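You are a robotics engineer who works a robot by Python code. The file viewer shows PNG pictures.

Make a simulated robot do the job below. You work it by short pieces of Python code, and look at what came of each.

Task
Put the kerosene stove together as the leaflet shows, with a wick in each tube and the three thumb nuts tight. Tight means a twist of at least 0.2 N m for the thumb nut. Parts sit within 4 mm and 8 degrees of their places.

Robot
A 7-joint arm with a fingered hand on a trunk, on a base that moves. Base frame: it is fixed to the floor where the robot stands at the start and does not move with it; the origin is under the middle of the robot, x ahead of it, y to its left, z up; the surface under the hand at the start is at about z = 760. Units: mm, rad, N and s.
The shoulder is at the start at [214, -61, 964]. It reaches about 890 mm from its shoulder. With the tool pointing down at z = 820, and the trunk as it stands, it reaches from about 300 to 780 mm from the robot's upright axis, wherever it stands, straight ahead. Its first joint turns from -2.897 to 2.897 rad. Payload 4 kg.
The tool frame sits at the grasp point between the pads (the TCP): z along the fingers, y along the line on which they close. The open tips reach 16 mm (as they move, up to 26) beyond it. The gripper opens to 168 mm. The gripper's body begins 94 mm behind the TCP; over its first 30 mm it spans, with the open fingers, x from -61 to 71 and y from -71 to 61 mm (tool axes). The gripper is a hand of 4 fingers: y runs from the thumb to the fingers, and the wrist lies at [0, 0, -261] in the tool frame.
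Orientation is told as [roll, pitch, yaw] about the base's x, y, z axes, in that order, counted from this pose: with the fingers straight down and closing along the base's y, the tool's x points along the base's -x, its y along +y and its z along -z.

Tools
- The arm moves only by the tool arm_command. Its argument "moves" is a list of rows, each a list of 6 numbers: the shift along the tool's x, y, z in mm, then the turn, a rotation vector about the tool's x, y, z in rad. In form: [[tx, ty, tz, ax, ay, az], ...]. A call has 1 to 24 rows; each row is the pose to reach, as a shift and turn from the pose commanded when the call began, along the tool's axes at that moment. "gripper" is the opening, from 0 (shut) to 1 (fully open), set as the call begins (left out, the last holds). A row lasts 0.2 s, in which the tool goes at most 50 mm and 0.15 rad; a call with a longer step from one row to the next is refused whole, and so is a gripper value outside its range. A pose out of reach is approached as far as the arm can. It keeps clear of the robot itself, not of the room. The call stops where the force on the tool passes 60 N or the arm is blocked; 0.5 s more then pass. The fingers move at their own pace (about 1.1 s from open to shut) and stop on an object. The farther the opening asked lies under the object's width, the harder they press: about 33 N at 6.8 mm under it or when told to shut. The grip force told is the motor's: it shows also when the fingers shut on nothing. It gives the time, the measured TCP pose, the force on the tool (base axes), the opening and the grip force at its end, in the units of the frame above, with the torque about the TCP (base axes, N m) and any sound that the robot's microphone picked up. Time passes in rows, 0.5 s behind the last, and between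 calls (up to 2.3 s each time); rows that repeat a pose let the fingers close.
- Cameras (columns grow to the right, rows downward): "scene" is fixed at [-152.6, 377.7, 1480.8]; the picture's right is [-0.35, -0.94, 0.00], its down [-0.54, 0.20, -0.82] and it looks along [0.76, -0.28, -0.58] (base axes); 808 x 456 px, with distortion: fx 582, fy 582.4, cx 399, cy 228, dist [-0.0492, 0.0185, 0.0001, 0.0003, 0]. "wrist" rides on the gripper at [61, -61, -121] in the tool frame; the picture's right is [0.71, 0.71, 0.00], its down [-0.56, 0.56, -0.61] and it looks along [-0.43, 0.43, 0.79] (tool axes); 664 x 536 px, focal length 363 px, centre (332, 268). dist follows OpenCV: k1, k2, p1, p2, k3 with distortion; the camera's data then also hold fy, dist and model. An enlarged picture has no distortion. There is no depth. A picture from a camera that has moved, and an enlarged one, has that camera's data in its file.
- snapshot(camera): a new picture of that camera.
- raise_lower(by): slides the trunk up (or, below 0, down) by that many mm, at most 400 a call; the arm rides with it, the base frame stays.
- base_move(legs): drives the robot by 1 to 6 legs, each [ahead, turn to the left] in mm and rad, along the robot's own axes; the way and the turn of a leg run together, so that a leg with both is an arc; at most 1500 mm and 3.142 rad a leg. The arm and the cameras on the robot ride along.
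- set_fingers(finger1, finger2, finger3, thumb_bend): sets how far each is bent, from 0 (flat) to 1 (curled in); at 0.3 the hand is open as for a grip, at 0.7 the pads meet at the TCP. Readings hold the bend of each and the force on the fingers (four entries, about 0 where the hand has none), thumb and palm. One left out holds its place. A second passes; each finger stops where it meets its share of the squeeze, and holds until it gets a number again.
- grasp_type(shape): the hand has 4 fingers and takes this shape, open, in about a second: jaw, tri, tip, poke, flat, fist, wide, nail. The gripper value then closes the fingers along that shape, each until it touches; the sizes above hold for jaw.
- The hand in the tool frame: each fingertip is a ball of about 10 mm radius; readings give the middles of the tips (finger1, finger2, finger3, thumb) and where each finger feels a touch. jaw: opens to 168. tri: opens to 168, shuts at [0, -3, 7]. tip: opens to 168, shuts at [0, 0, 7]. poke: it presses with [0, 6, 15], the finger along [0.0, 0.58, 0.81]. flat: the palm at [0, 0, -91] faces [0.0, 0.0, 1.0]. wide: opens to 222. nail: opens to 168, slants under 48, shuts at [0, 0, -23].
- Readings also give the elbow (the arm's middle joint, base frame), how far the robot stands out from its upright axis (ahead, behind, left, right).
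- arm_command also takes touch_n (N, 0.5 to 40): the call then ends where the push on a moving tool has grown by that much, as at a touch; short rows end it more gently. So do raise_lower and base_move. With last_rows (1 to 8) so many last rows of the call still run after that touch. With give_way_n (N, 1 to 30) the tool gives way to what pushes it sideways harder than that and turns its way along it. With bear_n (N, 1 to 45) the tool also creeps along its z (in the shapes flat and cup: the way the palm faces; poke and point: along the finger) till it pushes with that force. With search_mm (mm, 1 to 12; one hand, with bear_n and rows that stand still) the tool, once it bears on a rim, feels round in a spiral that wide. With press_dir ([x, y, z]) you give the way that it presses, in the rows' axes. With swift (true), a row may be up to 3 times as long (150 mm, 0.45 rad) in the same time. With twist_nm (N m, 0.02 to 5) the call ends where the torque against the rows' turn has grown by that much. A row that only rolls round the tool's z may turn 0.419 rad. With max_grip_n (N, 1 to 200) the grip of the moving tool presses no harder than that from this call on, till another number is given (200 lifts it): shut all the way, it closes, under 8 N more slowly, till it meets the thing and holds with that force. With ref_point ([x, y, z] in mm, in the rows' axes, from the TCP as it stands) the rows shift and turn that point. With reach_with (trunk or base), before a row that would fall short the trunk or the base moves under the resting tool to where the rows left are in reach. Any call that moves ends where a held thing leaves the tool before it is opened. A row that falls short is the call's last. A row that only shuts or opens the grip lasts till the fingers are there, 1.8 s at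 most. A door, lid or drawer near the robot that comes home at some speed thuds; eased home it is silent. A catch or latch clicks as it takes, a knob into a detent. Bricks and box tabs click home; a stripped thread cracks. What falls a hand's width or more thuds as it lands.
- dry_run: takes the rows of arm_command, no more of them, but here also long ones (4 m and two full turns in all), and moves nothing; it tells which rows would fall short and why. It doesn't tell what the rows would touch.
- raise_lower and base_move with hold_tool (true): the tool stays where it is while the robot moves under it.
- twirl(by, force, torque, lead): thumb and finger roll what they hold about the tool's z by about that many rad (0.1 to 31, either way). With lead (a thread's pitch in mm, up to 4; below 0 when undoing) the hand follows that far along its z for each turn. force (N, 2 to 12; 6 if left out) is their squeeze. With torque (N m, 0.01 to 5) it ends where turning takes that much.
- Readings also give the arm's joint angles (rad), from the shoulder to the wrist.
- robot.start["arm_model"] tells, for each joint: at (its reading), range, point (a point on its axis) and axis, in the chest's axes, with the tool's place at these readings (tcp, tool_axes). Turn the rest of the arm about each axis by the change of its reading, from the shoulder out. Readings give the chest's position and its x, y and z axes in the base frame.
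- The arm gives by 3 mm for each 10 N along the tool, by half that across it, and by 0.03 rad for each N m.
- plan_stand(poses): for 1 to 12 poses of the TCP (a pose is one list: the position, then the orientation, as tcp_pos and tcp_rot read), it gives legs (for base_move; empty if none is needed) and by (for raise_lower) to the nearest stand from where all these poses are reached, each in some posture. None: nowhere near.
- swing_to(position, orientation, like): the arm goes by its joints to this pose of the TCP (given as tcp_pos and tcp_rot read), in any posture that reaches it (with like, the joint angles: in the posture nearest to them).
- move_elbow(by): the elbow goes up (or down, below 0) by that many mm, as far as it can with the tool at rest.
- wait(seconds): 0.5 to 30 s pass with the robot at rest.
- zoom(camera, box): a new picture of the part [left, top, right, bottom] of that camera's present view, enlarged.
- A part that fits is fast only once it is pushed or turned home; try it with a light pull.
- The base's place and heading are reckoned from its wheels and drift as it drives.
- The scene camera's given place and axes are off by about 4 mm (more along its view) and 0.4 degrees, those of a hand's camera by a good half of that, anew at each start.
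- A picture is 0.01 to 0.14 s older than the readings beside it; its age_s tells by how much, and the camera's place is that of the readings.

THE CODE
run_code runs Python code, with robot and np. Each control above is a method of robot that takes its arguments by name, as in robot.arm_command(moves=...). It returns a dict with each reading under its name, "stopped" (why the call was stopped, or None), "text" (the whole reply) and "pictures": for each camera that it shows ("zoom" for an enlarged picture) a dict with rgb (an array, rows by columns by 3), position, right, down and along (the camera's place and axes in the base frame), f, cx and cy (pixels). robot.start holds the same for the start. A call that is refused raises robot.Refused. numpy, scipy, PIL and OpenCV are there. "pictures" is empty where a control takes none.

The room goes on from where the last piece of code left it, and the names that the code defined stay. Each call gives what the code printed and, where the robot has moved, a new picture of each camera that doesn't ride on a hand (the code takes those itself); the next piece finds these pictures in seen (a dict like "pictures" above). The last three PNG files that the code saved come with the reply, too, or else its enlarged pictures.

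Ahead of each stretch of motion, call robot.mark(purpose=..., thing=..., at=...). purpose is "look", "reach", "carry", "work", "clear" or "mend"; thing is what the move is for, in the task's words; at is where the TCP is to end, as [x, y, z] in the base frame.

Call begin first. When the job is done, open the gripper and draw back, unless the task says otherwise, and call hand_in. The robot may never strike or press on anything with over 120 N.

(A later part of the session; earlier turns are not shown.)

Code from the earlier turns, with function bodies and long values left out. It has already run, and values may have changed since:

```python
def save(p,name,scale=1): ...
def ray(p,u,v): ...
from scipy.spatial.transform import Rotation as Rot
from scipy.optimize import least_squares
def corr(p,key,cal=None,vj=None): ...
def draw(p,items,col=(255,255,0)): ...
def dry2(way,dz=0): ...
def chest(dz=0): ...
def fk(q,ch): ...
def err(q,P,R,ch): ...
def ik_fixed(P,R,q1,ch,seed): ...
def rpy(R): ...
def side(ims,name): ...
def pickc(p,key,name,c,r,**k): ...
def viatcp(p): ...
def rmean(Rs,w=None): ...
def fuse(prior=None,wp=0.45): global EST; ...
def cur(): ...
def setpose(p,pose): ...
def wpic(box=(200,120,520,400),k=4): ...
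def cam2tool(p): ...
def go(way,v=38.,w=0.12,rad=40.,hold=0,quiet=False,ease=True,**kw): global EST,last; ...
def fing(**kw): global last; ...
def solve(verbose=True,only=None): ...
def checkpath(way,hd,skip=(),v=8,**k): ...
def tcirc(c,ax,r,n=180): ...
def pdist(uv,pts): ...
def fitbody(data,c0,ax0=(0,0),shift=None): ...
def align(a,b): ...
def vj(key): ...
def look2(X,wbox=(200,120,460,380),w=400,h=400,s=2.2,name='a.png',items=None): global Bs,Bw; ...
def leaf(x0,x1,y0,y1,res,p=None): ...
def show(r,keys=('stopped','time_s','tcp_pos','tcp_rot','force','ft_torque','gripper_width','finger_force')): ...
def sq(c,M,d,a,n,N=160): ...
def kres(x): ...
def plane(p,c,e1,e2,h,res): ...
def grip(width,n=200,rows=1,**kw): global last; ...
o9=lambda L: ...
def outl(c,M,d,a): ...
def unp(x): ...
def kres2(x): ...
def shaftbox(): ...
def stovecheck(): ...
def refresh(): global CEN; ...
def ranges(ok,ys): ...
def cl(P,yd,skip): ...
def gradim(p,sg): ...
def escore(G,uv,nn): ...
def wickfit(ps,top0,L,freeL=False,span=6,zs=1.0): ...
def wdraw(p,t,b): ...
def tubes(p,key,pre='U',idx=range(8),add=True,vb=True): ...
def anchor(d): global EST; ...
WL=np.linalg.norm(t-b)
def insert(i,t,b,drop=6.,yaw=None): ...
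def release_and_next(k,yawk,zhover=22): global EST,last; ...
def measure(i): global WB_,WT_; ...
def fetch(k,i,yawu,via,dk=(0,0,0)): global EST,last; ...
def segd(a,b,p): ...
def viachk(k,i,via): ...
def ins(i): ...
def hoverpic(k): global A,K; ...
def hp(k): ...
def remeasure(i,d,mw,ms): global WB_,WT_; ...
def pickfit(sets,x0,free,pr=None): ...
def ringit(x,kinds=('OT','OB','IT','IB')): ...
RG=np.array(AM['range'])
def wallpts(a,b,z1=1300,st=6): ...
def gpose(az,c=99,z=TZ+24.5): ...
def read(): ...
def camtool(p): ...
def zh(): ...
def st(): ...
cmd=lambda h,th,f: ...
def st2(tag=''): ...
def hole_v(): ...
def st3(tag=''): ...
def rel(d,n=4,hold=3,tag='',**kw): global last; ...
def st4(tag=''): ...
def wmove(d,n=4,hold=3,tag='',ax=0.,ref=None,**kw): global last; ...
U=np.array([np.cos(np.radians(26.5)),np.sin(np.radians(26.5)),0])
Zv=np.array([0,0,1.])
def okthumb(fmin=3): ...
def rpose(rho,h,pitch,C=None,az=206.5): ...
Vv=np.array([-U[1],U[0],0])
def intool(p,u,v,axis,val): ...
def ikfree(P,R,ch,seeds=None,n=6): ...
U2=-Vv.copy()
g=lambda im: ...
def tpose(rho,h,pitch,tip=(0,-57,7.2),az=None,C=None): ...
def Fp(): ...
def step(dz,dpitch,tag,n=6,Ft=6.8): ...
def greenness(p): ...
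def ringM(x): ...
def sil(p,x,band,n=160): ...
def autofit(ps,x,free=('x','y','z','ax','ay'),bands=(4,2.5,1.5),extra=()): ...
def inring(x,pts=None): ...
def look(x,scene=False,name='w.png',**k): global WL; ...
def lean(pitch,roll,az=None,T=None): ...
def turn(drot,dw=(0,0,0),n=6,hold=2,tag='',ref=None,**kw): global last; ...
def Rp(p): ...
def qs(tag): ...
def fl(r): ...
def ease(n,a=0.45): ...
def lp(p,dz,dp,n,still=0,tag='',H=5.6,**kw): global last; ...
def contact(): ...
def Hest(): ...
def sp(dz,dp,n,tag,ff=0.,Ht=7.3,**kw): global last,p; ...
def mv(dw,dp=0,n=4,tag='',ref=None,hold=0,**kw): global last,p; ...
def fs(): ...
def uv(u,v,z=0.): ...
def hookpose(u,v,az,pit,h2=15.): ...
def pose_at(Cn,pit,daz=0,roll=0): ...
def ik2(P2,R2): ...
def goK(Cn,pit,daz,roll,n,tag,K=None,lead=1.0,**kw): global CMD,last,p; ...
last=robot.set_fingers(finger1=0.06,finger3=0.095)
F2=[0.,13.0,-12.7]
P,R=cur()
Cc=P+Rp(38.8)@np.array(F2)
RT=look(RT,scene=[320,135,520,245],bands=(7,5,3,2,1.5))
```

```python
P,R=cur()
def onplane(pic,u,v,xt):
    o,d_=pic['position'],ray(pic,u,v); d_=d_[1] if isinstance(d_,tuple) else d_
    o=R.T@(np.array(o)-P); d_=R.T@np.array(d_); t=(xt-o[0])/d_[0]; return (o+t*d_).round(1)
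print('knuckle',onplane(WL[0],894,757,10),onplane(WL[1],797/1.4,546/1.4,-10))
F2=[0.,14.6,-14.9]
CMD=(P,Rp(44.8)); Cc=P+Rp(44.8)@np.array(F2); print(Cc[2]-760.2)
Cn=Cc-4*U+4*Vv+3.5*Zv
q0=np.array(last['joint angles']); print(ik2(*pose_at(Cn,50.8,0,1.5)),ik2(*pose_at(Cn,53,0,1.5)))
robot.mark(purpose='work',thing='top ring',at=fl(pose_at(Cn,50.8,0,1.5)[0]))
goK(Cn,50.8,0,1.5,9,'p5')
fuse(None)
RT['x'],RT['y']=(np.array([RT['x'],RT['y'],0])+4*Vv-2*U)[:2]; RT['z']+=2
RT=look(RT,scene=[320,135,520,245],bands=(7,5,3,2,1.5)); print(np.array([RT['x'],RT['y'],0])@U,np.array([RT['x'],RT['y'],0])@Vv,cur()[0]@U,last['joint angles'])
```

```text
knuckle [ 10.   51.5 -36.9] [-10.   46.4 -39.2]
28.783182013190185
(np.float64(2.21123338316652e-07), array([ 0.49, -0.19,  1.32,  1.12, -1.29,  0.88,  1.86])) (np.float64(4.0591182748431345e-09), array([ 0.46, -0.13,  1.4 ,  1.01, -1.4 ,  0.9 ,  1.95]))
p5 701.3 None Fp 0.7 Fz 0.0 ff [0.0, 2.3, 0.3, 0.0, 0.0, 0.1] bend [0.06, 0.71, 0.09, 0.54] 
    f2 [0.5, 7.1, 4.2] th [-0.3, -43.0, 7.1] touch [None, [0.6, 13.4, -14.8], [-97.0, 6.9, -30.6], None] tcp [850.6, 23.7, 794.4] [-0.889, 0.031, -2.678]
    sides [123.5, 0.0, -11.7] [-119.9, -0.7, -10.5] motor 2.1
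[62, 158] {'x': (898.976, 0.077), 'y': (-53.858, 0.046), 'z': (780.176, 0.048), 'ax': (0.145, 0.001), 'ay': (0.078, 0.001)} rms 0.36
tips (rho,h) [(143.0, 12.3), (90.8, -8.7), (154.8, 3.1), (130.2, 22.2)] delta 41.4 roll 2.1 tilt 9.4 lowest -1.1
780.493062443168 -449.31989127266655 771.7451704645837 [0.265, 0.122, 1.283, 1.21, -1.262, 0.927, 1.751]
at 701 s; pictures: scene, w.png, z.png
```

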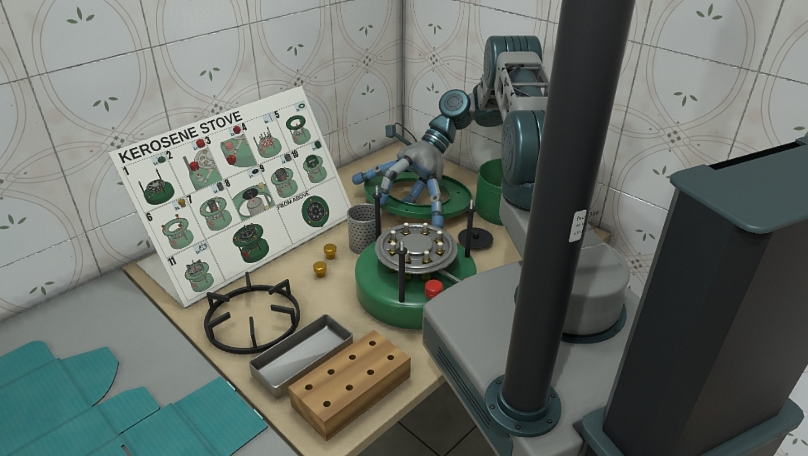

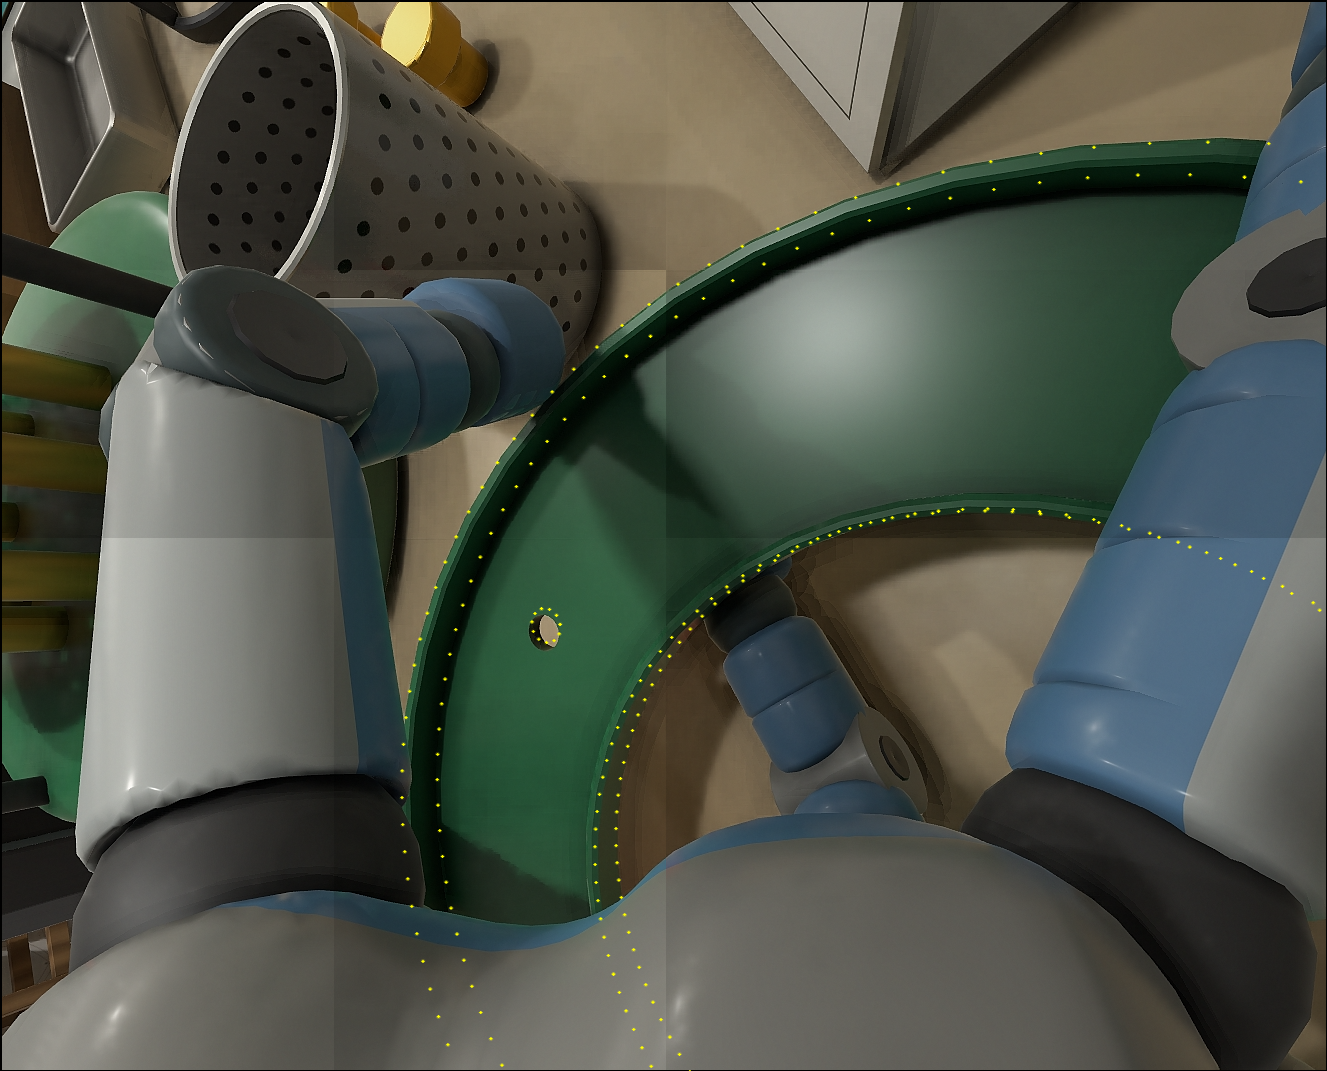

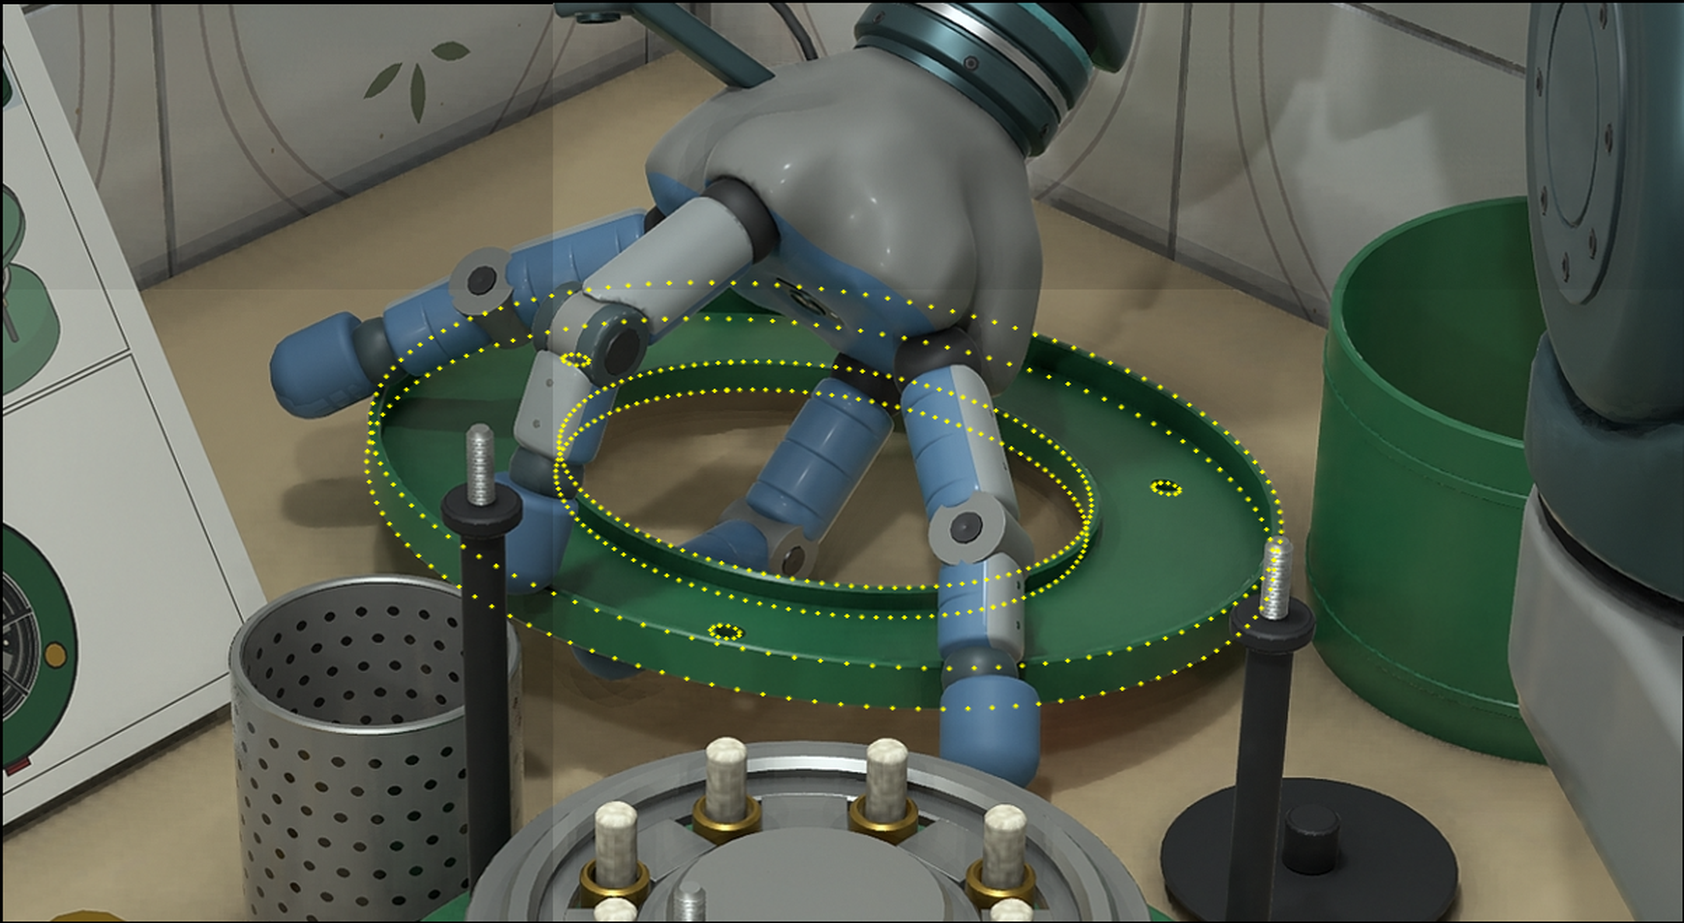

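```python
last=robot.set_fingers(thumb_bend=0.560); qs('thumb'); fs()
F2=[0.,13.4,-14.8]
P,R=cur(); CMD=(CMD[0],CMD[1]); Cn=CMD[0]+CMD[1]@np.array(F2)
goK(Cn,47.8,0,1.5,5,'load1')
fuse(None)
RT=look(RT,scene=[320,135,520,245],bands=(6,4,3,2,1.5)); print(np.array([RT['x'],RT['y'],0])@U,np.array([RT['x'],RT['y'],0])@Vv,cur()[0]@U)
```

```text
thumb 702.5 None Fp 0.3 Fz -0.1 ff [0.0, 4.6, 0.0, 0.0, 2.4, 0.0] bend [0.06, 0.71, 0.08, 0.58] 
    f2 [0.1, 9.4, 5.2] th [0.3, -37.1, 6.8] touch [None, [0.4, 15.4, -14.2], None, [-0.1, -30.1, 9.2]] tcp [850.5, 23.9, 794.3] [-0.891, 0.03, -2.677]
    sides [123.5, 0.0, -11.7] [-119.9, -0.7, -10.5] motor 3.6
load1 703.7 None Fp 0.2 Fz 0.1 ff [0.1, 5.7, 0.1, 0.1, 2.9, 0.0] bend [0.06, 0.7, 0.08, 0.58] 
    f2 [1.0, 9.5, 5.3] th [0.3, -37.1, 6.8] touch [None, [-0.1, 15.9, -12.9], None, [0.5, -29.6, 9.0]] tcp [850.2, 22.8, 793.0] [-0.843, 0.029, -2.677]
    sides [123.5, 0.0, -11.7] [-119.9, -0.7, -10.5] motor 4.8
[58, 154] {'x': (899.038, 0.082), 'y': (-55.24, 0.053), 'z': (778.078, 0.054), 'ax': (0.116, 0.001), 'ay': (0.088, 0.001)} rms 0.46
tips (rho,h) [(143.2, 18.1), (90.5, -8.0), (156.0, 3.7), (127.2, 20.8)] delta 40.0 roll 3.3 tilt 8.3 lowest -0.7
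779.931609108129 -450.585211880035 770.9017262187779
at 704 s; pictures: scene, w.png, z.png
```

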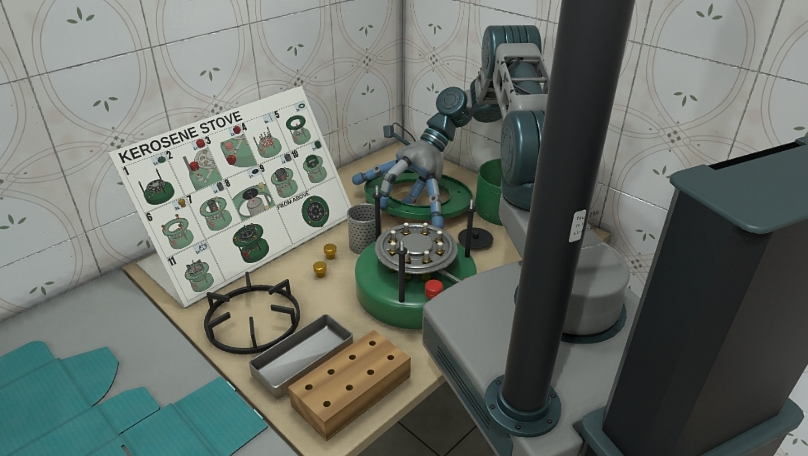

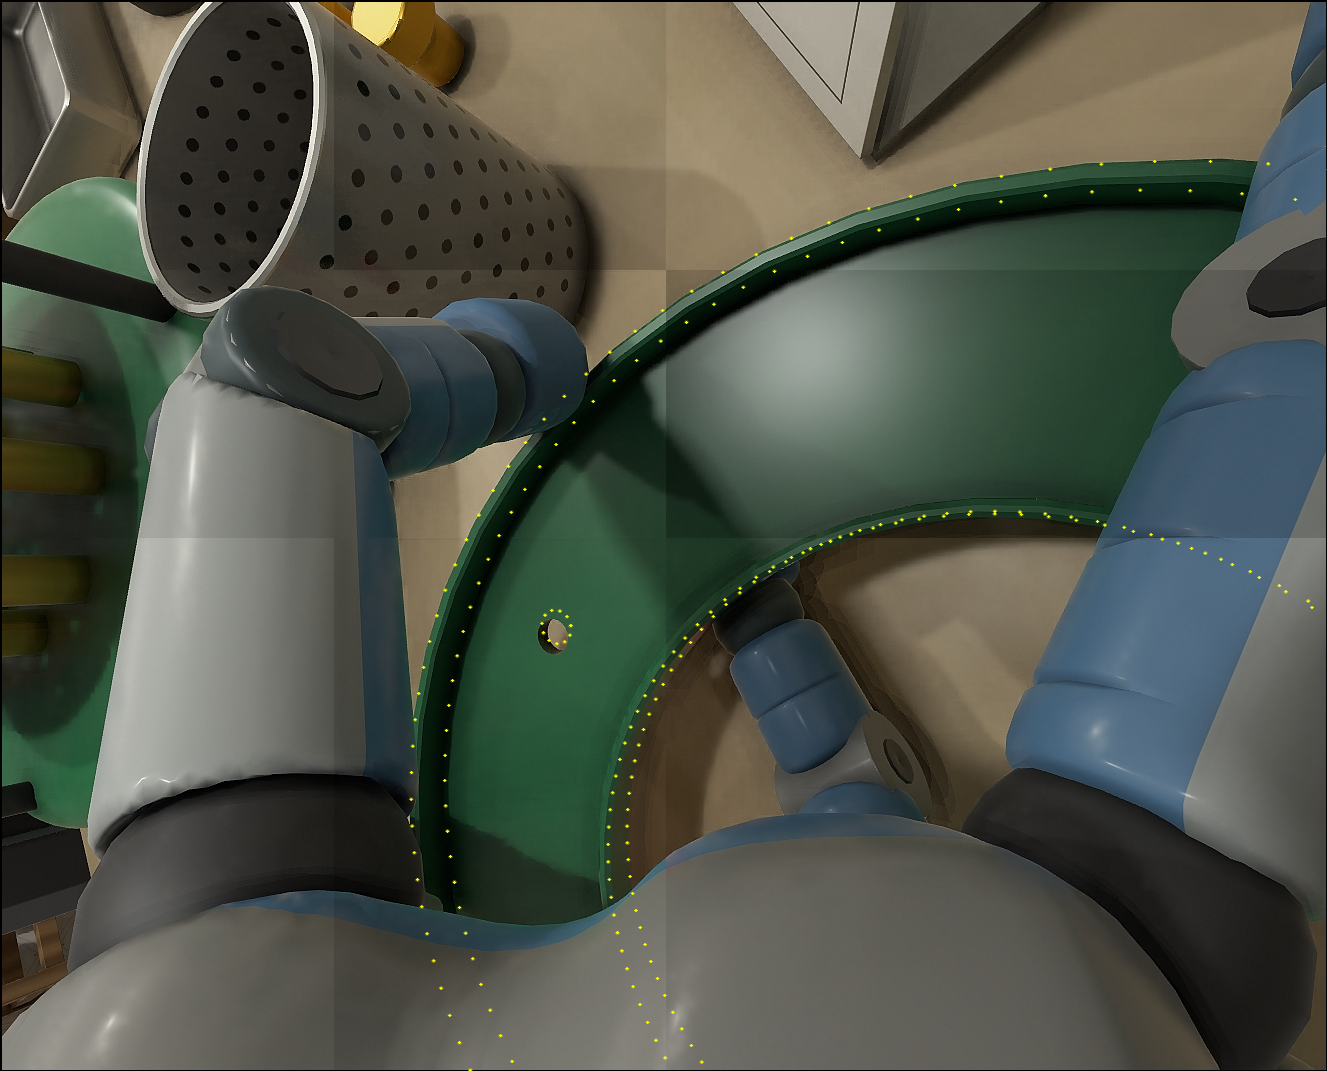

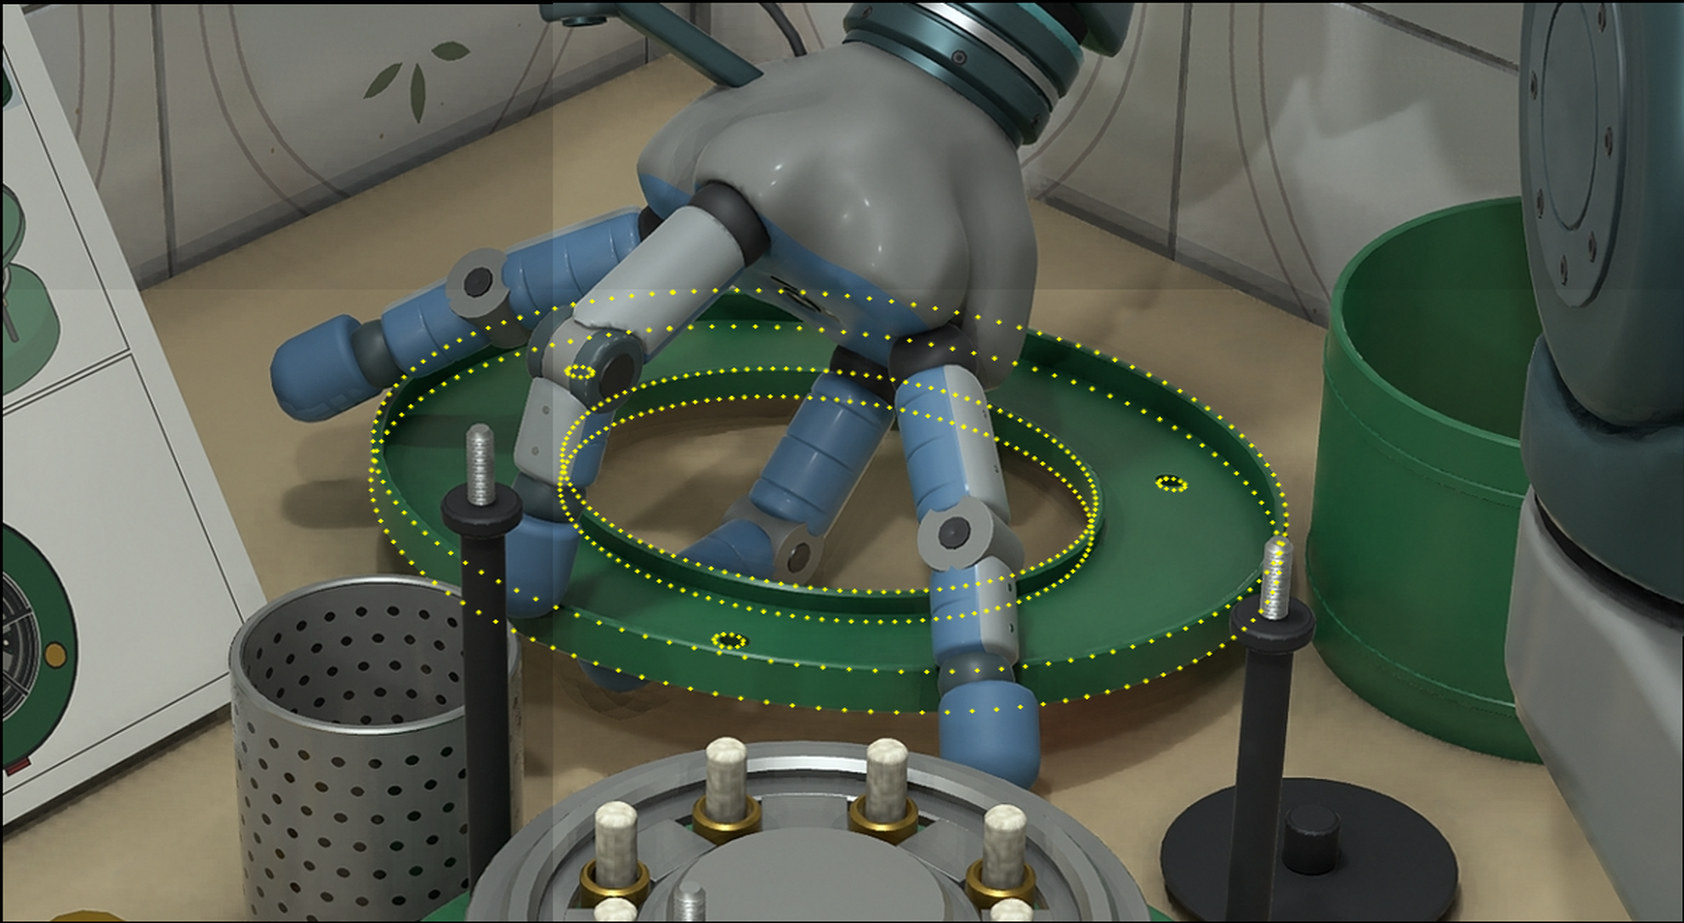

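```python
F2=[0.,15.5,-13.5]
Cn=CMD[0]+CMD[1]@np.array(F2)
robot.mark(purpose='carry',thing='top ring',at=fl(pose_at(Cn+6*Zv,43.5,0,0.5)[0]))
goK(Cn+4*Zv,44.5,0,0.5,7,'load2')
last=robot.wait(seconds=0.5); qs('w'); fs()
fuse(None); RT['z']+=3
RT=look(RT,scene=[320,135,520,245],bands=(8,6,4,3,2,1.5)); print(np.array([RT['x'],RT['y'],0])@U,np.array([RT['x'],RT['y'],0])@Vv,cur()[0]@U)
```

```text
load2 705.6 None Fp 1.2 Fz -1.7 ff [0.0, 5.9, 0.0, 0.1, 5.1, 0.0] bend [0.06, 0.69, 0.08, 0.59] 
    f2 [-0.1, 11.3, 6.2] th [-0.1, -35.6, 8.7] touch [None, [-0.1, 17.7, -15.3], None, [1.2, -30.2, 4.3]] tcp [850.4, 24.3, 795.5] [-0.785, 0.012, -2.677]
    sides [123.5, 0.0, -11.7] [-119.9, -0.7, -10.5] motor 5.4
w 706.1 None Fp -0.7 Fz -2.5 ff [0.1, 2.3, 0.1, 0.0, 0.1, 0.0] bend [0.06, 0.71, 0.08, 0.56] 
    f2 [-0.3, 7.3, 4.5] th [0.0, -41.4, 8.2] touch [None, [-0.2, 14.8, -17.9], None, None] tcp [852.1, 22.7, 795.3] [-0.782, 0.013, -2.678]
    sides [123.5, 0.0, -11.7] [-119.9, -0.7, -10.5] motor 1.7
[61, 164] {'x': (900.852, 0.083), 'y': (-57.622, 0.046), 'z': (783.181, 0.054), 'ax': (0.16, 0.0), 'ay': (0.101, 0.0)} rms 0.36
tips (rho,h) [(146.5, 7.9), (93.2, -13.5), (156.7, -0.3), (135.5, 10.8)] delta 34.1 roll 1.8 tilt 10.8 lowest -1.1
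780.4924561171853 -453.52638038467677 772.756042726092
at 706 s; pictures: scene, w.png, z.png
```

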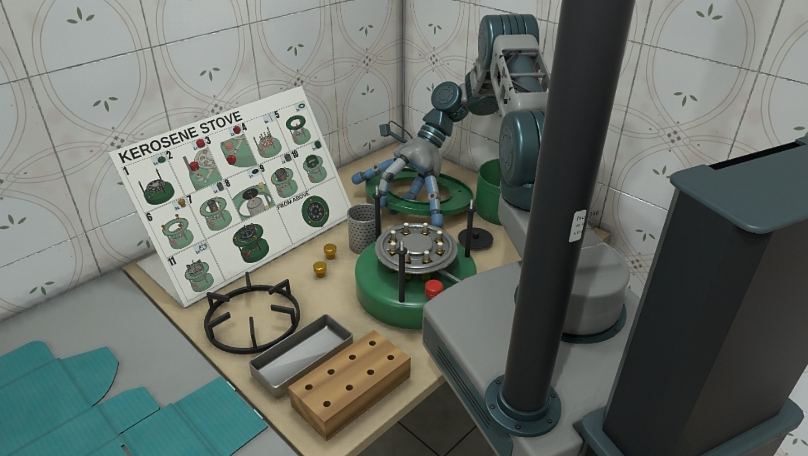

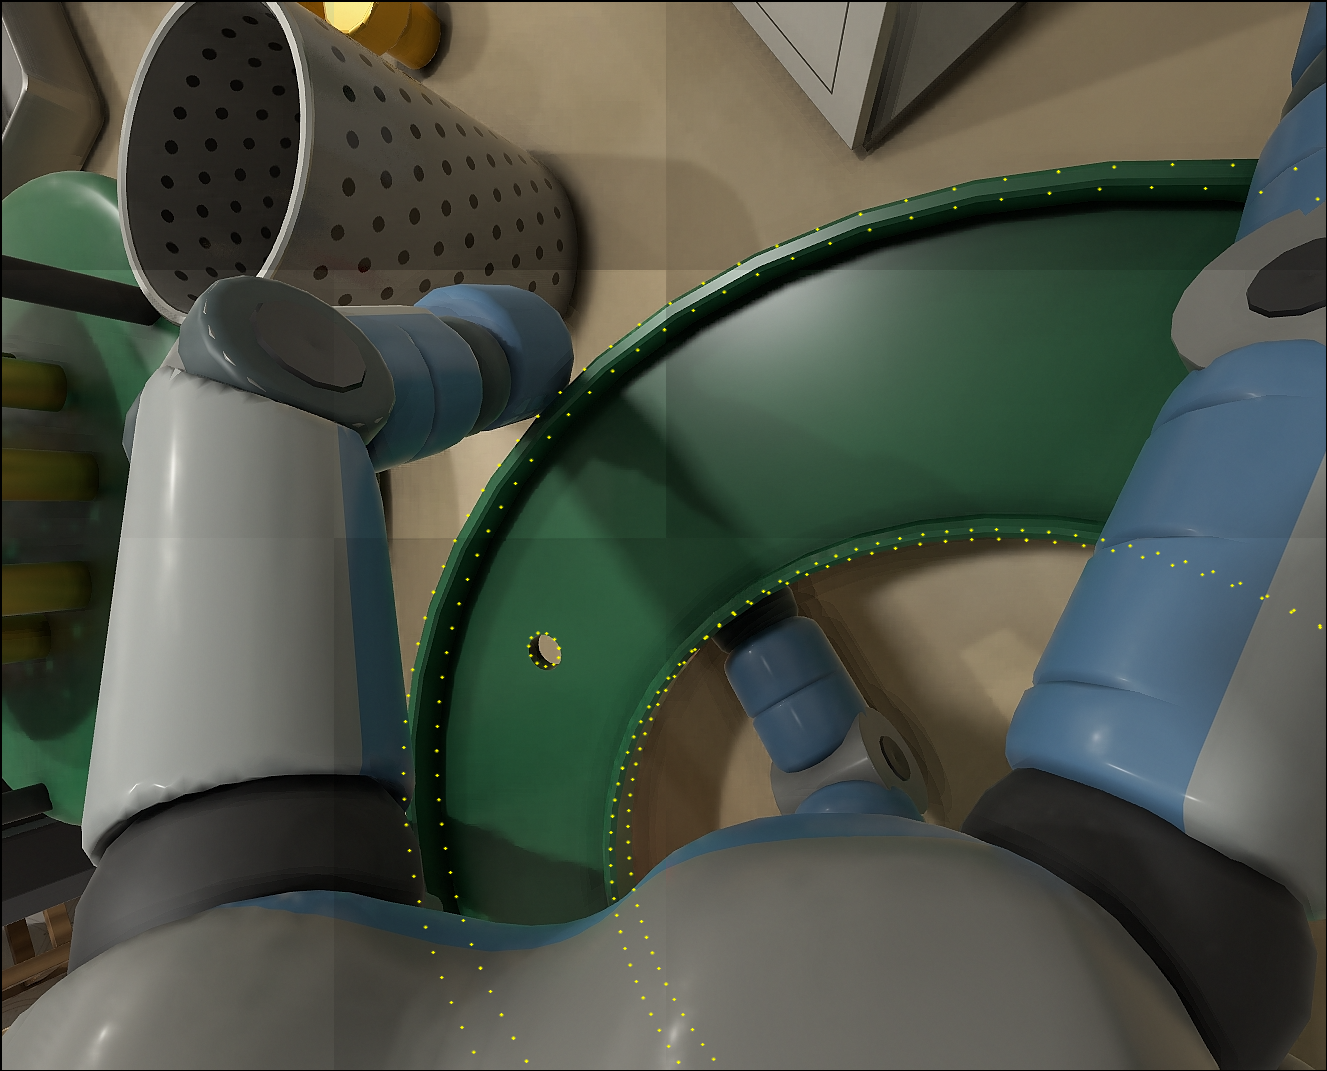

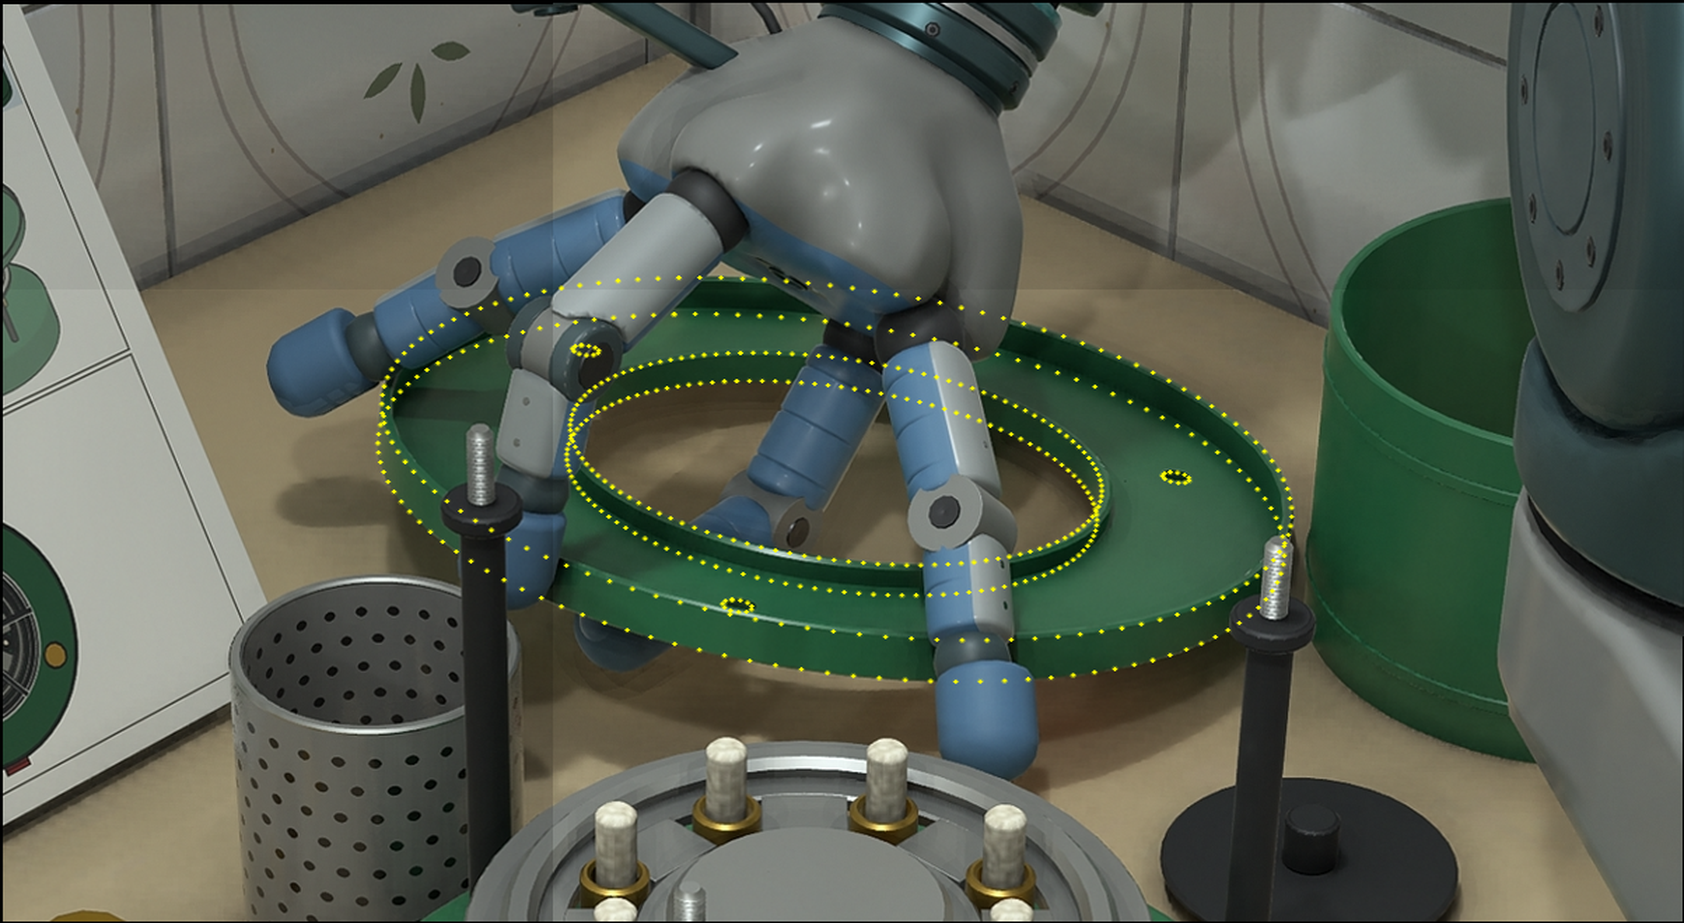

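```python
import inspect
print(last['text'])
s=robot.snapshot(camera='scene'); w=robot.snapshot(camera='wrist')
from PIL import Image
Image.fromarray(s['pictures']['scene']['rgb']).save('s.png'); Image.fromarray(w['pictures']['wrist']['rgb']).save('w.png')
```

```text
time_s: 706.1
tcp_pos: [852.1, 22.7, 795.3]
tcp_rot: [-0.782, 0.013, -2.678]
force: [0.7, -0.6, -2.4]
mean force: [0.57, -0.45, -2.47]
ft_torque: [0.05, 0.01, 0.01]
gripper_width: 116.7
finger_force: 1.7
shape: fingers
bend: [0.06, 0.71, 0.08, 0.56]
finger forces: [0.1, 2.3, 0.1, 0.0, 0.1, 0.0]
fingertips: [[123.5, 0.0, -11.7], [-0.3, 7.3, 4.5], [-119.9, -0.7, -10.5], [0.0, -41.4, 8.2]]
touch: [-, [-0.2, 14.8, -17.9], -, -]
joint angles: [0.251, 0.087, 1.126, 1.401, -1.04, 0.902, 1.6]
elbow: [747.6, -156.9, 1166.6]
trunk travel left (down, up): [-567.0, 23.0]
robot x, y, heading: [277.8, -73.4, 0.079]
stands out: [709.0, 260.0, 267.0, 267.0]
chest position: [278.6, -71.2, 1084.1]
chest axes: [[0.9967, 0.0813, -0.0002], [-0.0813, 0.9967, 0.0], [0.0002, 0.0, 1.0]]
stops so far: 3, the hardest at 104 N
at 706 s; pictures: s.png, w.png
```

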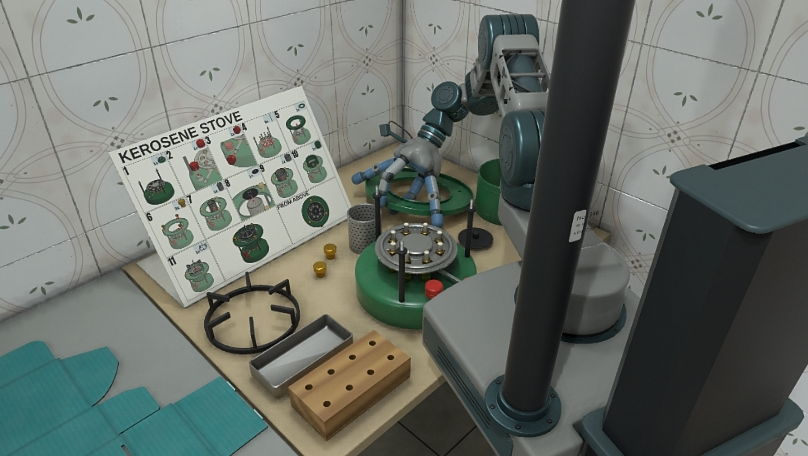

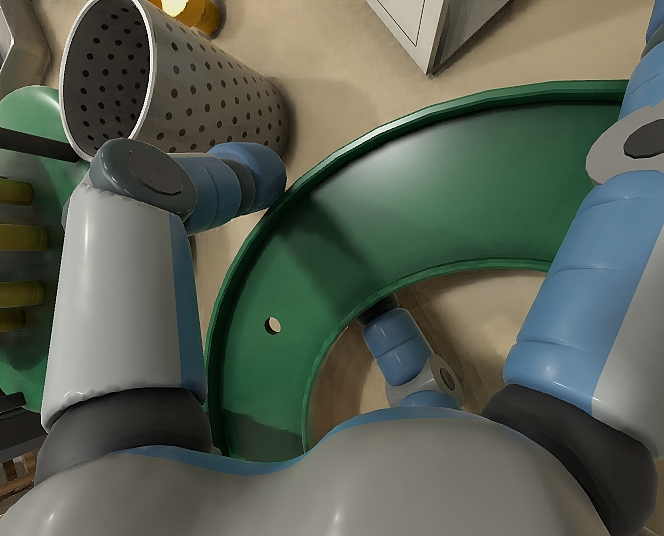

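```python
F2=[0,14.8,-17.9]; KC=np.array([0,33.,-40.])
q0=np.array(last['joint angles'])
C0=CMD[0]+CMD[1]@np.array(F2); print('K now',C0,C0@U,C0@Vv,'crook',CMD[0]+CMD[1]@KC)
az0=np.degrees(np.arctan2(Vv[1],Vv[0])); print(az0)
def Rh(az,pit,roll=0):
    return Rot.from_rotvec([0,0,np.radians(az-az0)]).as_matrix()@Rot.from_rotvec(U2*np.radians(roll)).as_matrix()@Rp(pit)
def dirv(a): return np.array([np.cos(np.radians(a)),np.sin(np.radians(a)),0.])
def test(C,az,pit,tag=''):
    R=Rh(az,pit); P=np.array(C)-R@KC; e,q=ikfree(P,R,chest(),n=8); print(tag,np.round(C),az,pit,'err %.1f'%e,q.round(2).tolist())
Cc=CMD[0]+CMD[1]@KC
for z,pit in ((830,50),(870,55),(920,55),(980,55),(1080,55)): test([C0[0],C0[1],z],az0,pit,'lift')
CE=np.array([614.4,61.9,0])
for az in (145,25,265):
    for d,z,pit in ((-90,1085,55),(-53,1080,55),(0,1070,55),(45,1030,50),(73,950,40)):
        test(CE+dirv(az)*d+[0,0,z],az,pit,'lad')
    test(CE+dirv(az-27.5)*73+[0,0,925],az-27.5,40,'end')
```

```text
K now [859.66   3.26 798.55] 770.7982141309634 -380.6582431896545 crook [872.34 -22.23 801.56]
116.5
lift [860.   3. 830.] 116.5 50 err 0.0 [-0.07, 0.53, 1.15, 1.33, -1.28, 1.0, 1.76]
lift [860.   3. 870.] 116.5 55 err 0.4 [0.36, -0.04, 1.14, 1.26, -1.47, 0.89, 2.03]
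lift [860.   3. 920.] 116.5 55 err 12.0 [0.41, -0.1, 0.96, 1.39, -1.47, 0.87, 2.07]
lift [860.   3. 980.] 116.5 55 err 32.2 [0.49, -0.22, 0.78, 1.5, -1.47, 0.84, 2.14]
lift [ 860.    3. 1080.] 116.5 55 err 75.2 [0.71, -0.53, 0.56, 1.51, -1.47, 0.75, 2.35]
lad [ 688.   10. 1085.] 145 55 err 77.3 [0.43, -0.23, 0.25, 2.16, -1.47, 1.13, 1.8]
lad [ 658.   32. 1080.] 145 55 err 61.0 [0.51, -0.43, 0.21, 2.19, -1.47, 1.04, 1.88]
lad [ 614.   62. 1070.] 145 55 err 34.8 [0.62, -0.72, 0.18, 2.19, -1.47, 0.93, 2.01]
lad [ 578.   88. 1030.] 145 50 err 0.0 [0.36, -0.49, 0.02, 2.4, -1.33, 0.96, 1.88]
lad [555. 104. 950.] 145 40 err 0.0 [1.49, -1.99, 0.59, 1.72, -1.05, 0.81, 2.0]
end [581. 127. 925.] 117.5 40 err 0.0 [0.8, -1.39, 0.23, 2.4, -0.71, 0.27, 2.05]
lad [ 533.   24. 1085.] 25 55 err 49.5 [0.78, -0.25, -1.47, 2.54, -1.47, 0.87, -2.42]
lad [ 566.   40. 1080.] 25 55 err 44.2 [0.58, 0.01, -1.47, 2.57, -1.47, 0.86, -2.47]
lad [ 614.   62. 1070.] 25 55 err 36.4 [-1.45, 2.36, -0.45, 2.57, -0.93, 0.4, 2.56]
lad [ 655.   81. 1030.] 25 50 err 0.0 [-1.54, 2.28, -0.21, 2.51, -0.77, 0.24, 2.48]
lad [681.  93. 950.] 25 40 err 0.0 [-1.34, 1.84, -0.03, 2.56, -0.51, 0.09, 2.47]
end [687.  59. 925.] -2.5 40 err 1.3 [-1.42, 1.7, 0.05, 2.57, -0.11, -0.16, 3.0]
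lad [ 622.  152. 1085.] 265 55 err 39.4 [-0.13, -0.85, 0.26, 1.85, -0.78, 2.01, 0.46]
lad [ 619.  115. 1080.] 265 55 err 31.8 [-0.0, -0.96, 0.23, 1.9, -0.83, 2.01, 0.51]
lad [ 614.   62. 1070.] 265 55 err 22.8 [0.19, -1.13, 0.21, 1.97, -0.95, 2.01, 0.61]
lad [ 610.   17. 1030.] 265 50 err 0.0 [0.53, -1.38, 0.37, 1.9, -1.37, 2.0, 0.97]
lad [608. -11. 950.] 265 40 err 0.0 [0.17, -1.29, -0.02, 2.56, 0.56, 1.23, -0.75]
end [575.   0. 925.] 237.5 40 err 0.0 [1.78, -2.35, 0.92, 1.21, -1.14, 1.82, 0.86]
at 706 s; pictures: none, as the robot has not moved
```

```python
def chest_at(x,y,h,dz=0):
    c=np.array(last['chest position']); return np.array([x+0.8,y+2.2,c[2]+dz]),Rot.from_rotvec([0,0,h]).as_matrix()
def iks(P,R,ch,seed):
    s=least_squares(lambda q: np.r_[err(q,P,R,ch)[0],0.3*(q-seed)],np.clip(seed,RG[:,0]+.02,RG[:,1]-.02),bounds=(RG[:,0],RG[:,1]))
    return np.linalg.norm(err(s.x,P,R,ch)[0]),s.x
def maxp(C,az,ch):
    q=q0.copy(); best=None
    for pit in range(30,71,2):
        R=Rh(az,pit); e,q2=iks(np.array(C)-R@KC,R,ch,q)
        if e>1.5: 
            e,q2=ikfree(np.array(C)-R@KC,R,ch,n=3)
            if e>1.5: break
        q=q2; best=pit
    return best
for u in (770,720):
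  for z in (830,880,930,980):
    print(u,z,[ (az,maxp(uv(u,-390,z),az,chest())) for az in (116.5,100,85,70,50,25)])
```

```text
770 830 [(116.5, 56), (100, 68), (85, 70), (70, 70), (50, 70), (25, 70)]
770 880 [(116.5, 52), (100, 66), (85, 70), (70, 70), (50, 70), (25, 70)]
770 930 [(116.5, 48), (100, 64), (85, 70), (70, 70), (50, 70), (25, 70)]
770 980 [(116.5, 40), (100, 58), (85, 70), (70, 70), (50, 70), (25, 70)]
720 830 [(116.5, 62), (100, 70), (85, 70), (70, 70), (50, 70), (25, 70)]
720 880 [(116.5, 60), (100, 70), (85, 70), (70, 70), (50, 70), (25, 70)]
720 930 [(116.5, 54), (100, 68), (85, 70), (70, 70), (50, 70), (25, 70)]
720 980 [(116.5, 48), (100, 62), (85, 70), (70, 70), (50, 70), (25, 70)]
at 706 s; pictures: none, as the robot has not moved
```

```python
def maxp2(C,az,ch,lo=14):
    q=np.array([.4,-.3,.4,1.9,-1.0,.8,1.9]); best=None; qb=None
    for pit in range(lo,62,2):
        R=Rh(az,pit); e,q2=iks(np.array(C)-R@KC,R,ch,q)
        if e>1.0: e,q2=iks(np.array(C)-R@KC,R,ch,q2)
        if e>1.0:
            if best is not None: break
            continue
        q=q2; best=pit; qb=q2
    return best,qb
for d,z in ((-90,1080),(-53,1078),(0,1065),(45,1025),(73,950)):
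    C=CE+dirv(145)*d+[0,0,z]
    out=[(az,)+maxp2(C,az,chest()) for az in (120,130,137,145)]
    print(d,z,[o[:2] for o in out],None if out[2][2] is None else out[2][2].round(2).tolist())
print('trunk +23')
for d,z in ((-90,1080),(-53,1078),(0,1065)):
    C=CE+dirv(145)*d+[0,0,z]
    print(d,z,[(az,maxp2(C,az,chest(23))[0]) for az in (120,130,137,145)])
```

```text
-90 1080 [(120, 42), (130, 34), (137, 30), (145, 26)] [0.5, -0.48, 0.04, 1.95, -1.47, 1.2, 2.19]
-53 1078 [(120, 50), (130, 40), (137, 34), (145, 30)] [0.48, -0.49, -0.01, 2.05, -1.47, 1.14, 2.2]
0 1065 [(120, 60), (130, 52), (137, 48), (145, 42)] [0.77, -0.92, 0.16, 2.04, -1.47, 0.9, 2.23]
45 1025 [(120, 60), (130, 60), (137, 60), (145, 60)] [0.5, -0.55, 0.16, 2.43, -1.37, 0.82, 1.85]
73 950 [(120, 60), (130, 60), (137, 60), (145, 60)] [0.67, -0.92, 0.4, 2.45, -1.13, 0.56, 1.6]
trunk +23
-90 1080 [(120, 48), (130, 42), (137, 38), (145, 34)]
-53 1078 [(120, 56), (130, 48), (137, 42), (145, 38)]
0 1065 [(120, 60), (130, 60), (137, 54), (145, 50)]
at 706 s; pictures: none, as the robot has not moved
```

```python
B0=np.array([45.,-105.]); L1,L2=67.,59.5
def knuckle(t):
    t=np.array(t,float); d=t-B0; D=min(np.linalg.norm(d),L1+L2-1e-6); e=d/np.linalg.norm(d)
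    a=(L1**2-L2**2+D*D)/(2*D); h=np.sqrt(max(0,L1*L1-a*a)); n=np.array([e[1],-e[0]]); return B0+a*e+h*n
DIRS=[np.array([1.,0,0]),np.array([0,1.,0]),np.array([-1.,0,0]),np.array([0,-1.,0])]
def chain(k,tip):
    d=DIRS[k]; t=np.array([np.dot(tip,d),tip[2]]); kn=knuckle(t)
    return [d*q[0]+np.array([0,0,q[1]]) for q in (B0,kn,t)]
fuse(None); P,R=cur()
w=corr(wpic((0,0,664,536),2),'Wx')
cs=[]
for k in range(4):
    ch=chain(k,np.array(last['fingertips'][k])); print(k,np.round(ch,1).tolist())
    cs.append(np.array([P+R@(ch[0]*(1-s)+ch[1]*s) for s in np.linspace(0,1,12)]+[P+R@(ch[1]*(1-s)+ch[2]*s) for s in np.linspace(0,1,12)]))
    for q,r in zip(ch,(14,12.5,10)):
        c=P+R@q; v=c-np.array(w['position']); v/=np.linalg.norm(v); a=np.cross(v,[0,0,1.]); a/=np.linalg.norm(a); b=np.cross(v,a)
        cs.append(np.array([c+r*(a*np.cos(t)+b*np.sin(t)) for t in np.linspace(0,2*np.pi,30)]))
v=dict(w); v['rgb']=draw(w,cs); save(v,'w.png')
```

```text
0 [[45.0, 0.0, -105.0], [99.6, 0.0, -66.2], [123.5, 0.0, -11.7]]
1 [[0.0, 45.0, -105.0], [0.0, 48.8, -38.1], [0.0, 7.3, 4.5]]
2 [[-45.0, 0.0, -105.0], [-99.8, 0.0, -66.5], [-119.9, 0.0, -10.5]]
3 [[0.0, -45.0, -105.0], [0.0, -71.2, -43.3], [0.0, -41.4, 8.2]]
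at 706 s; pictures: w.png
```

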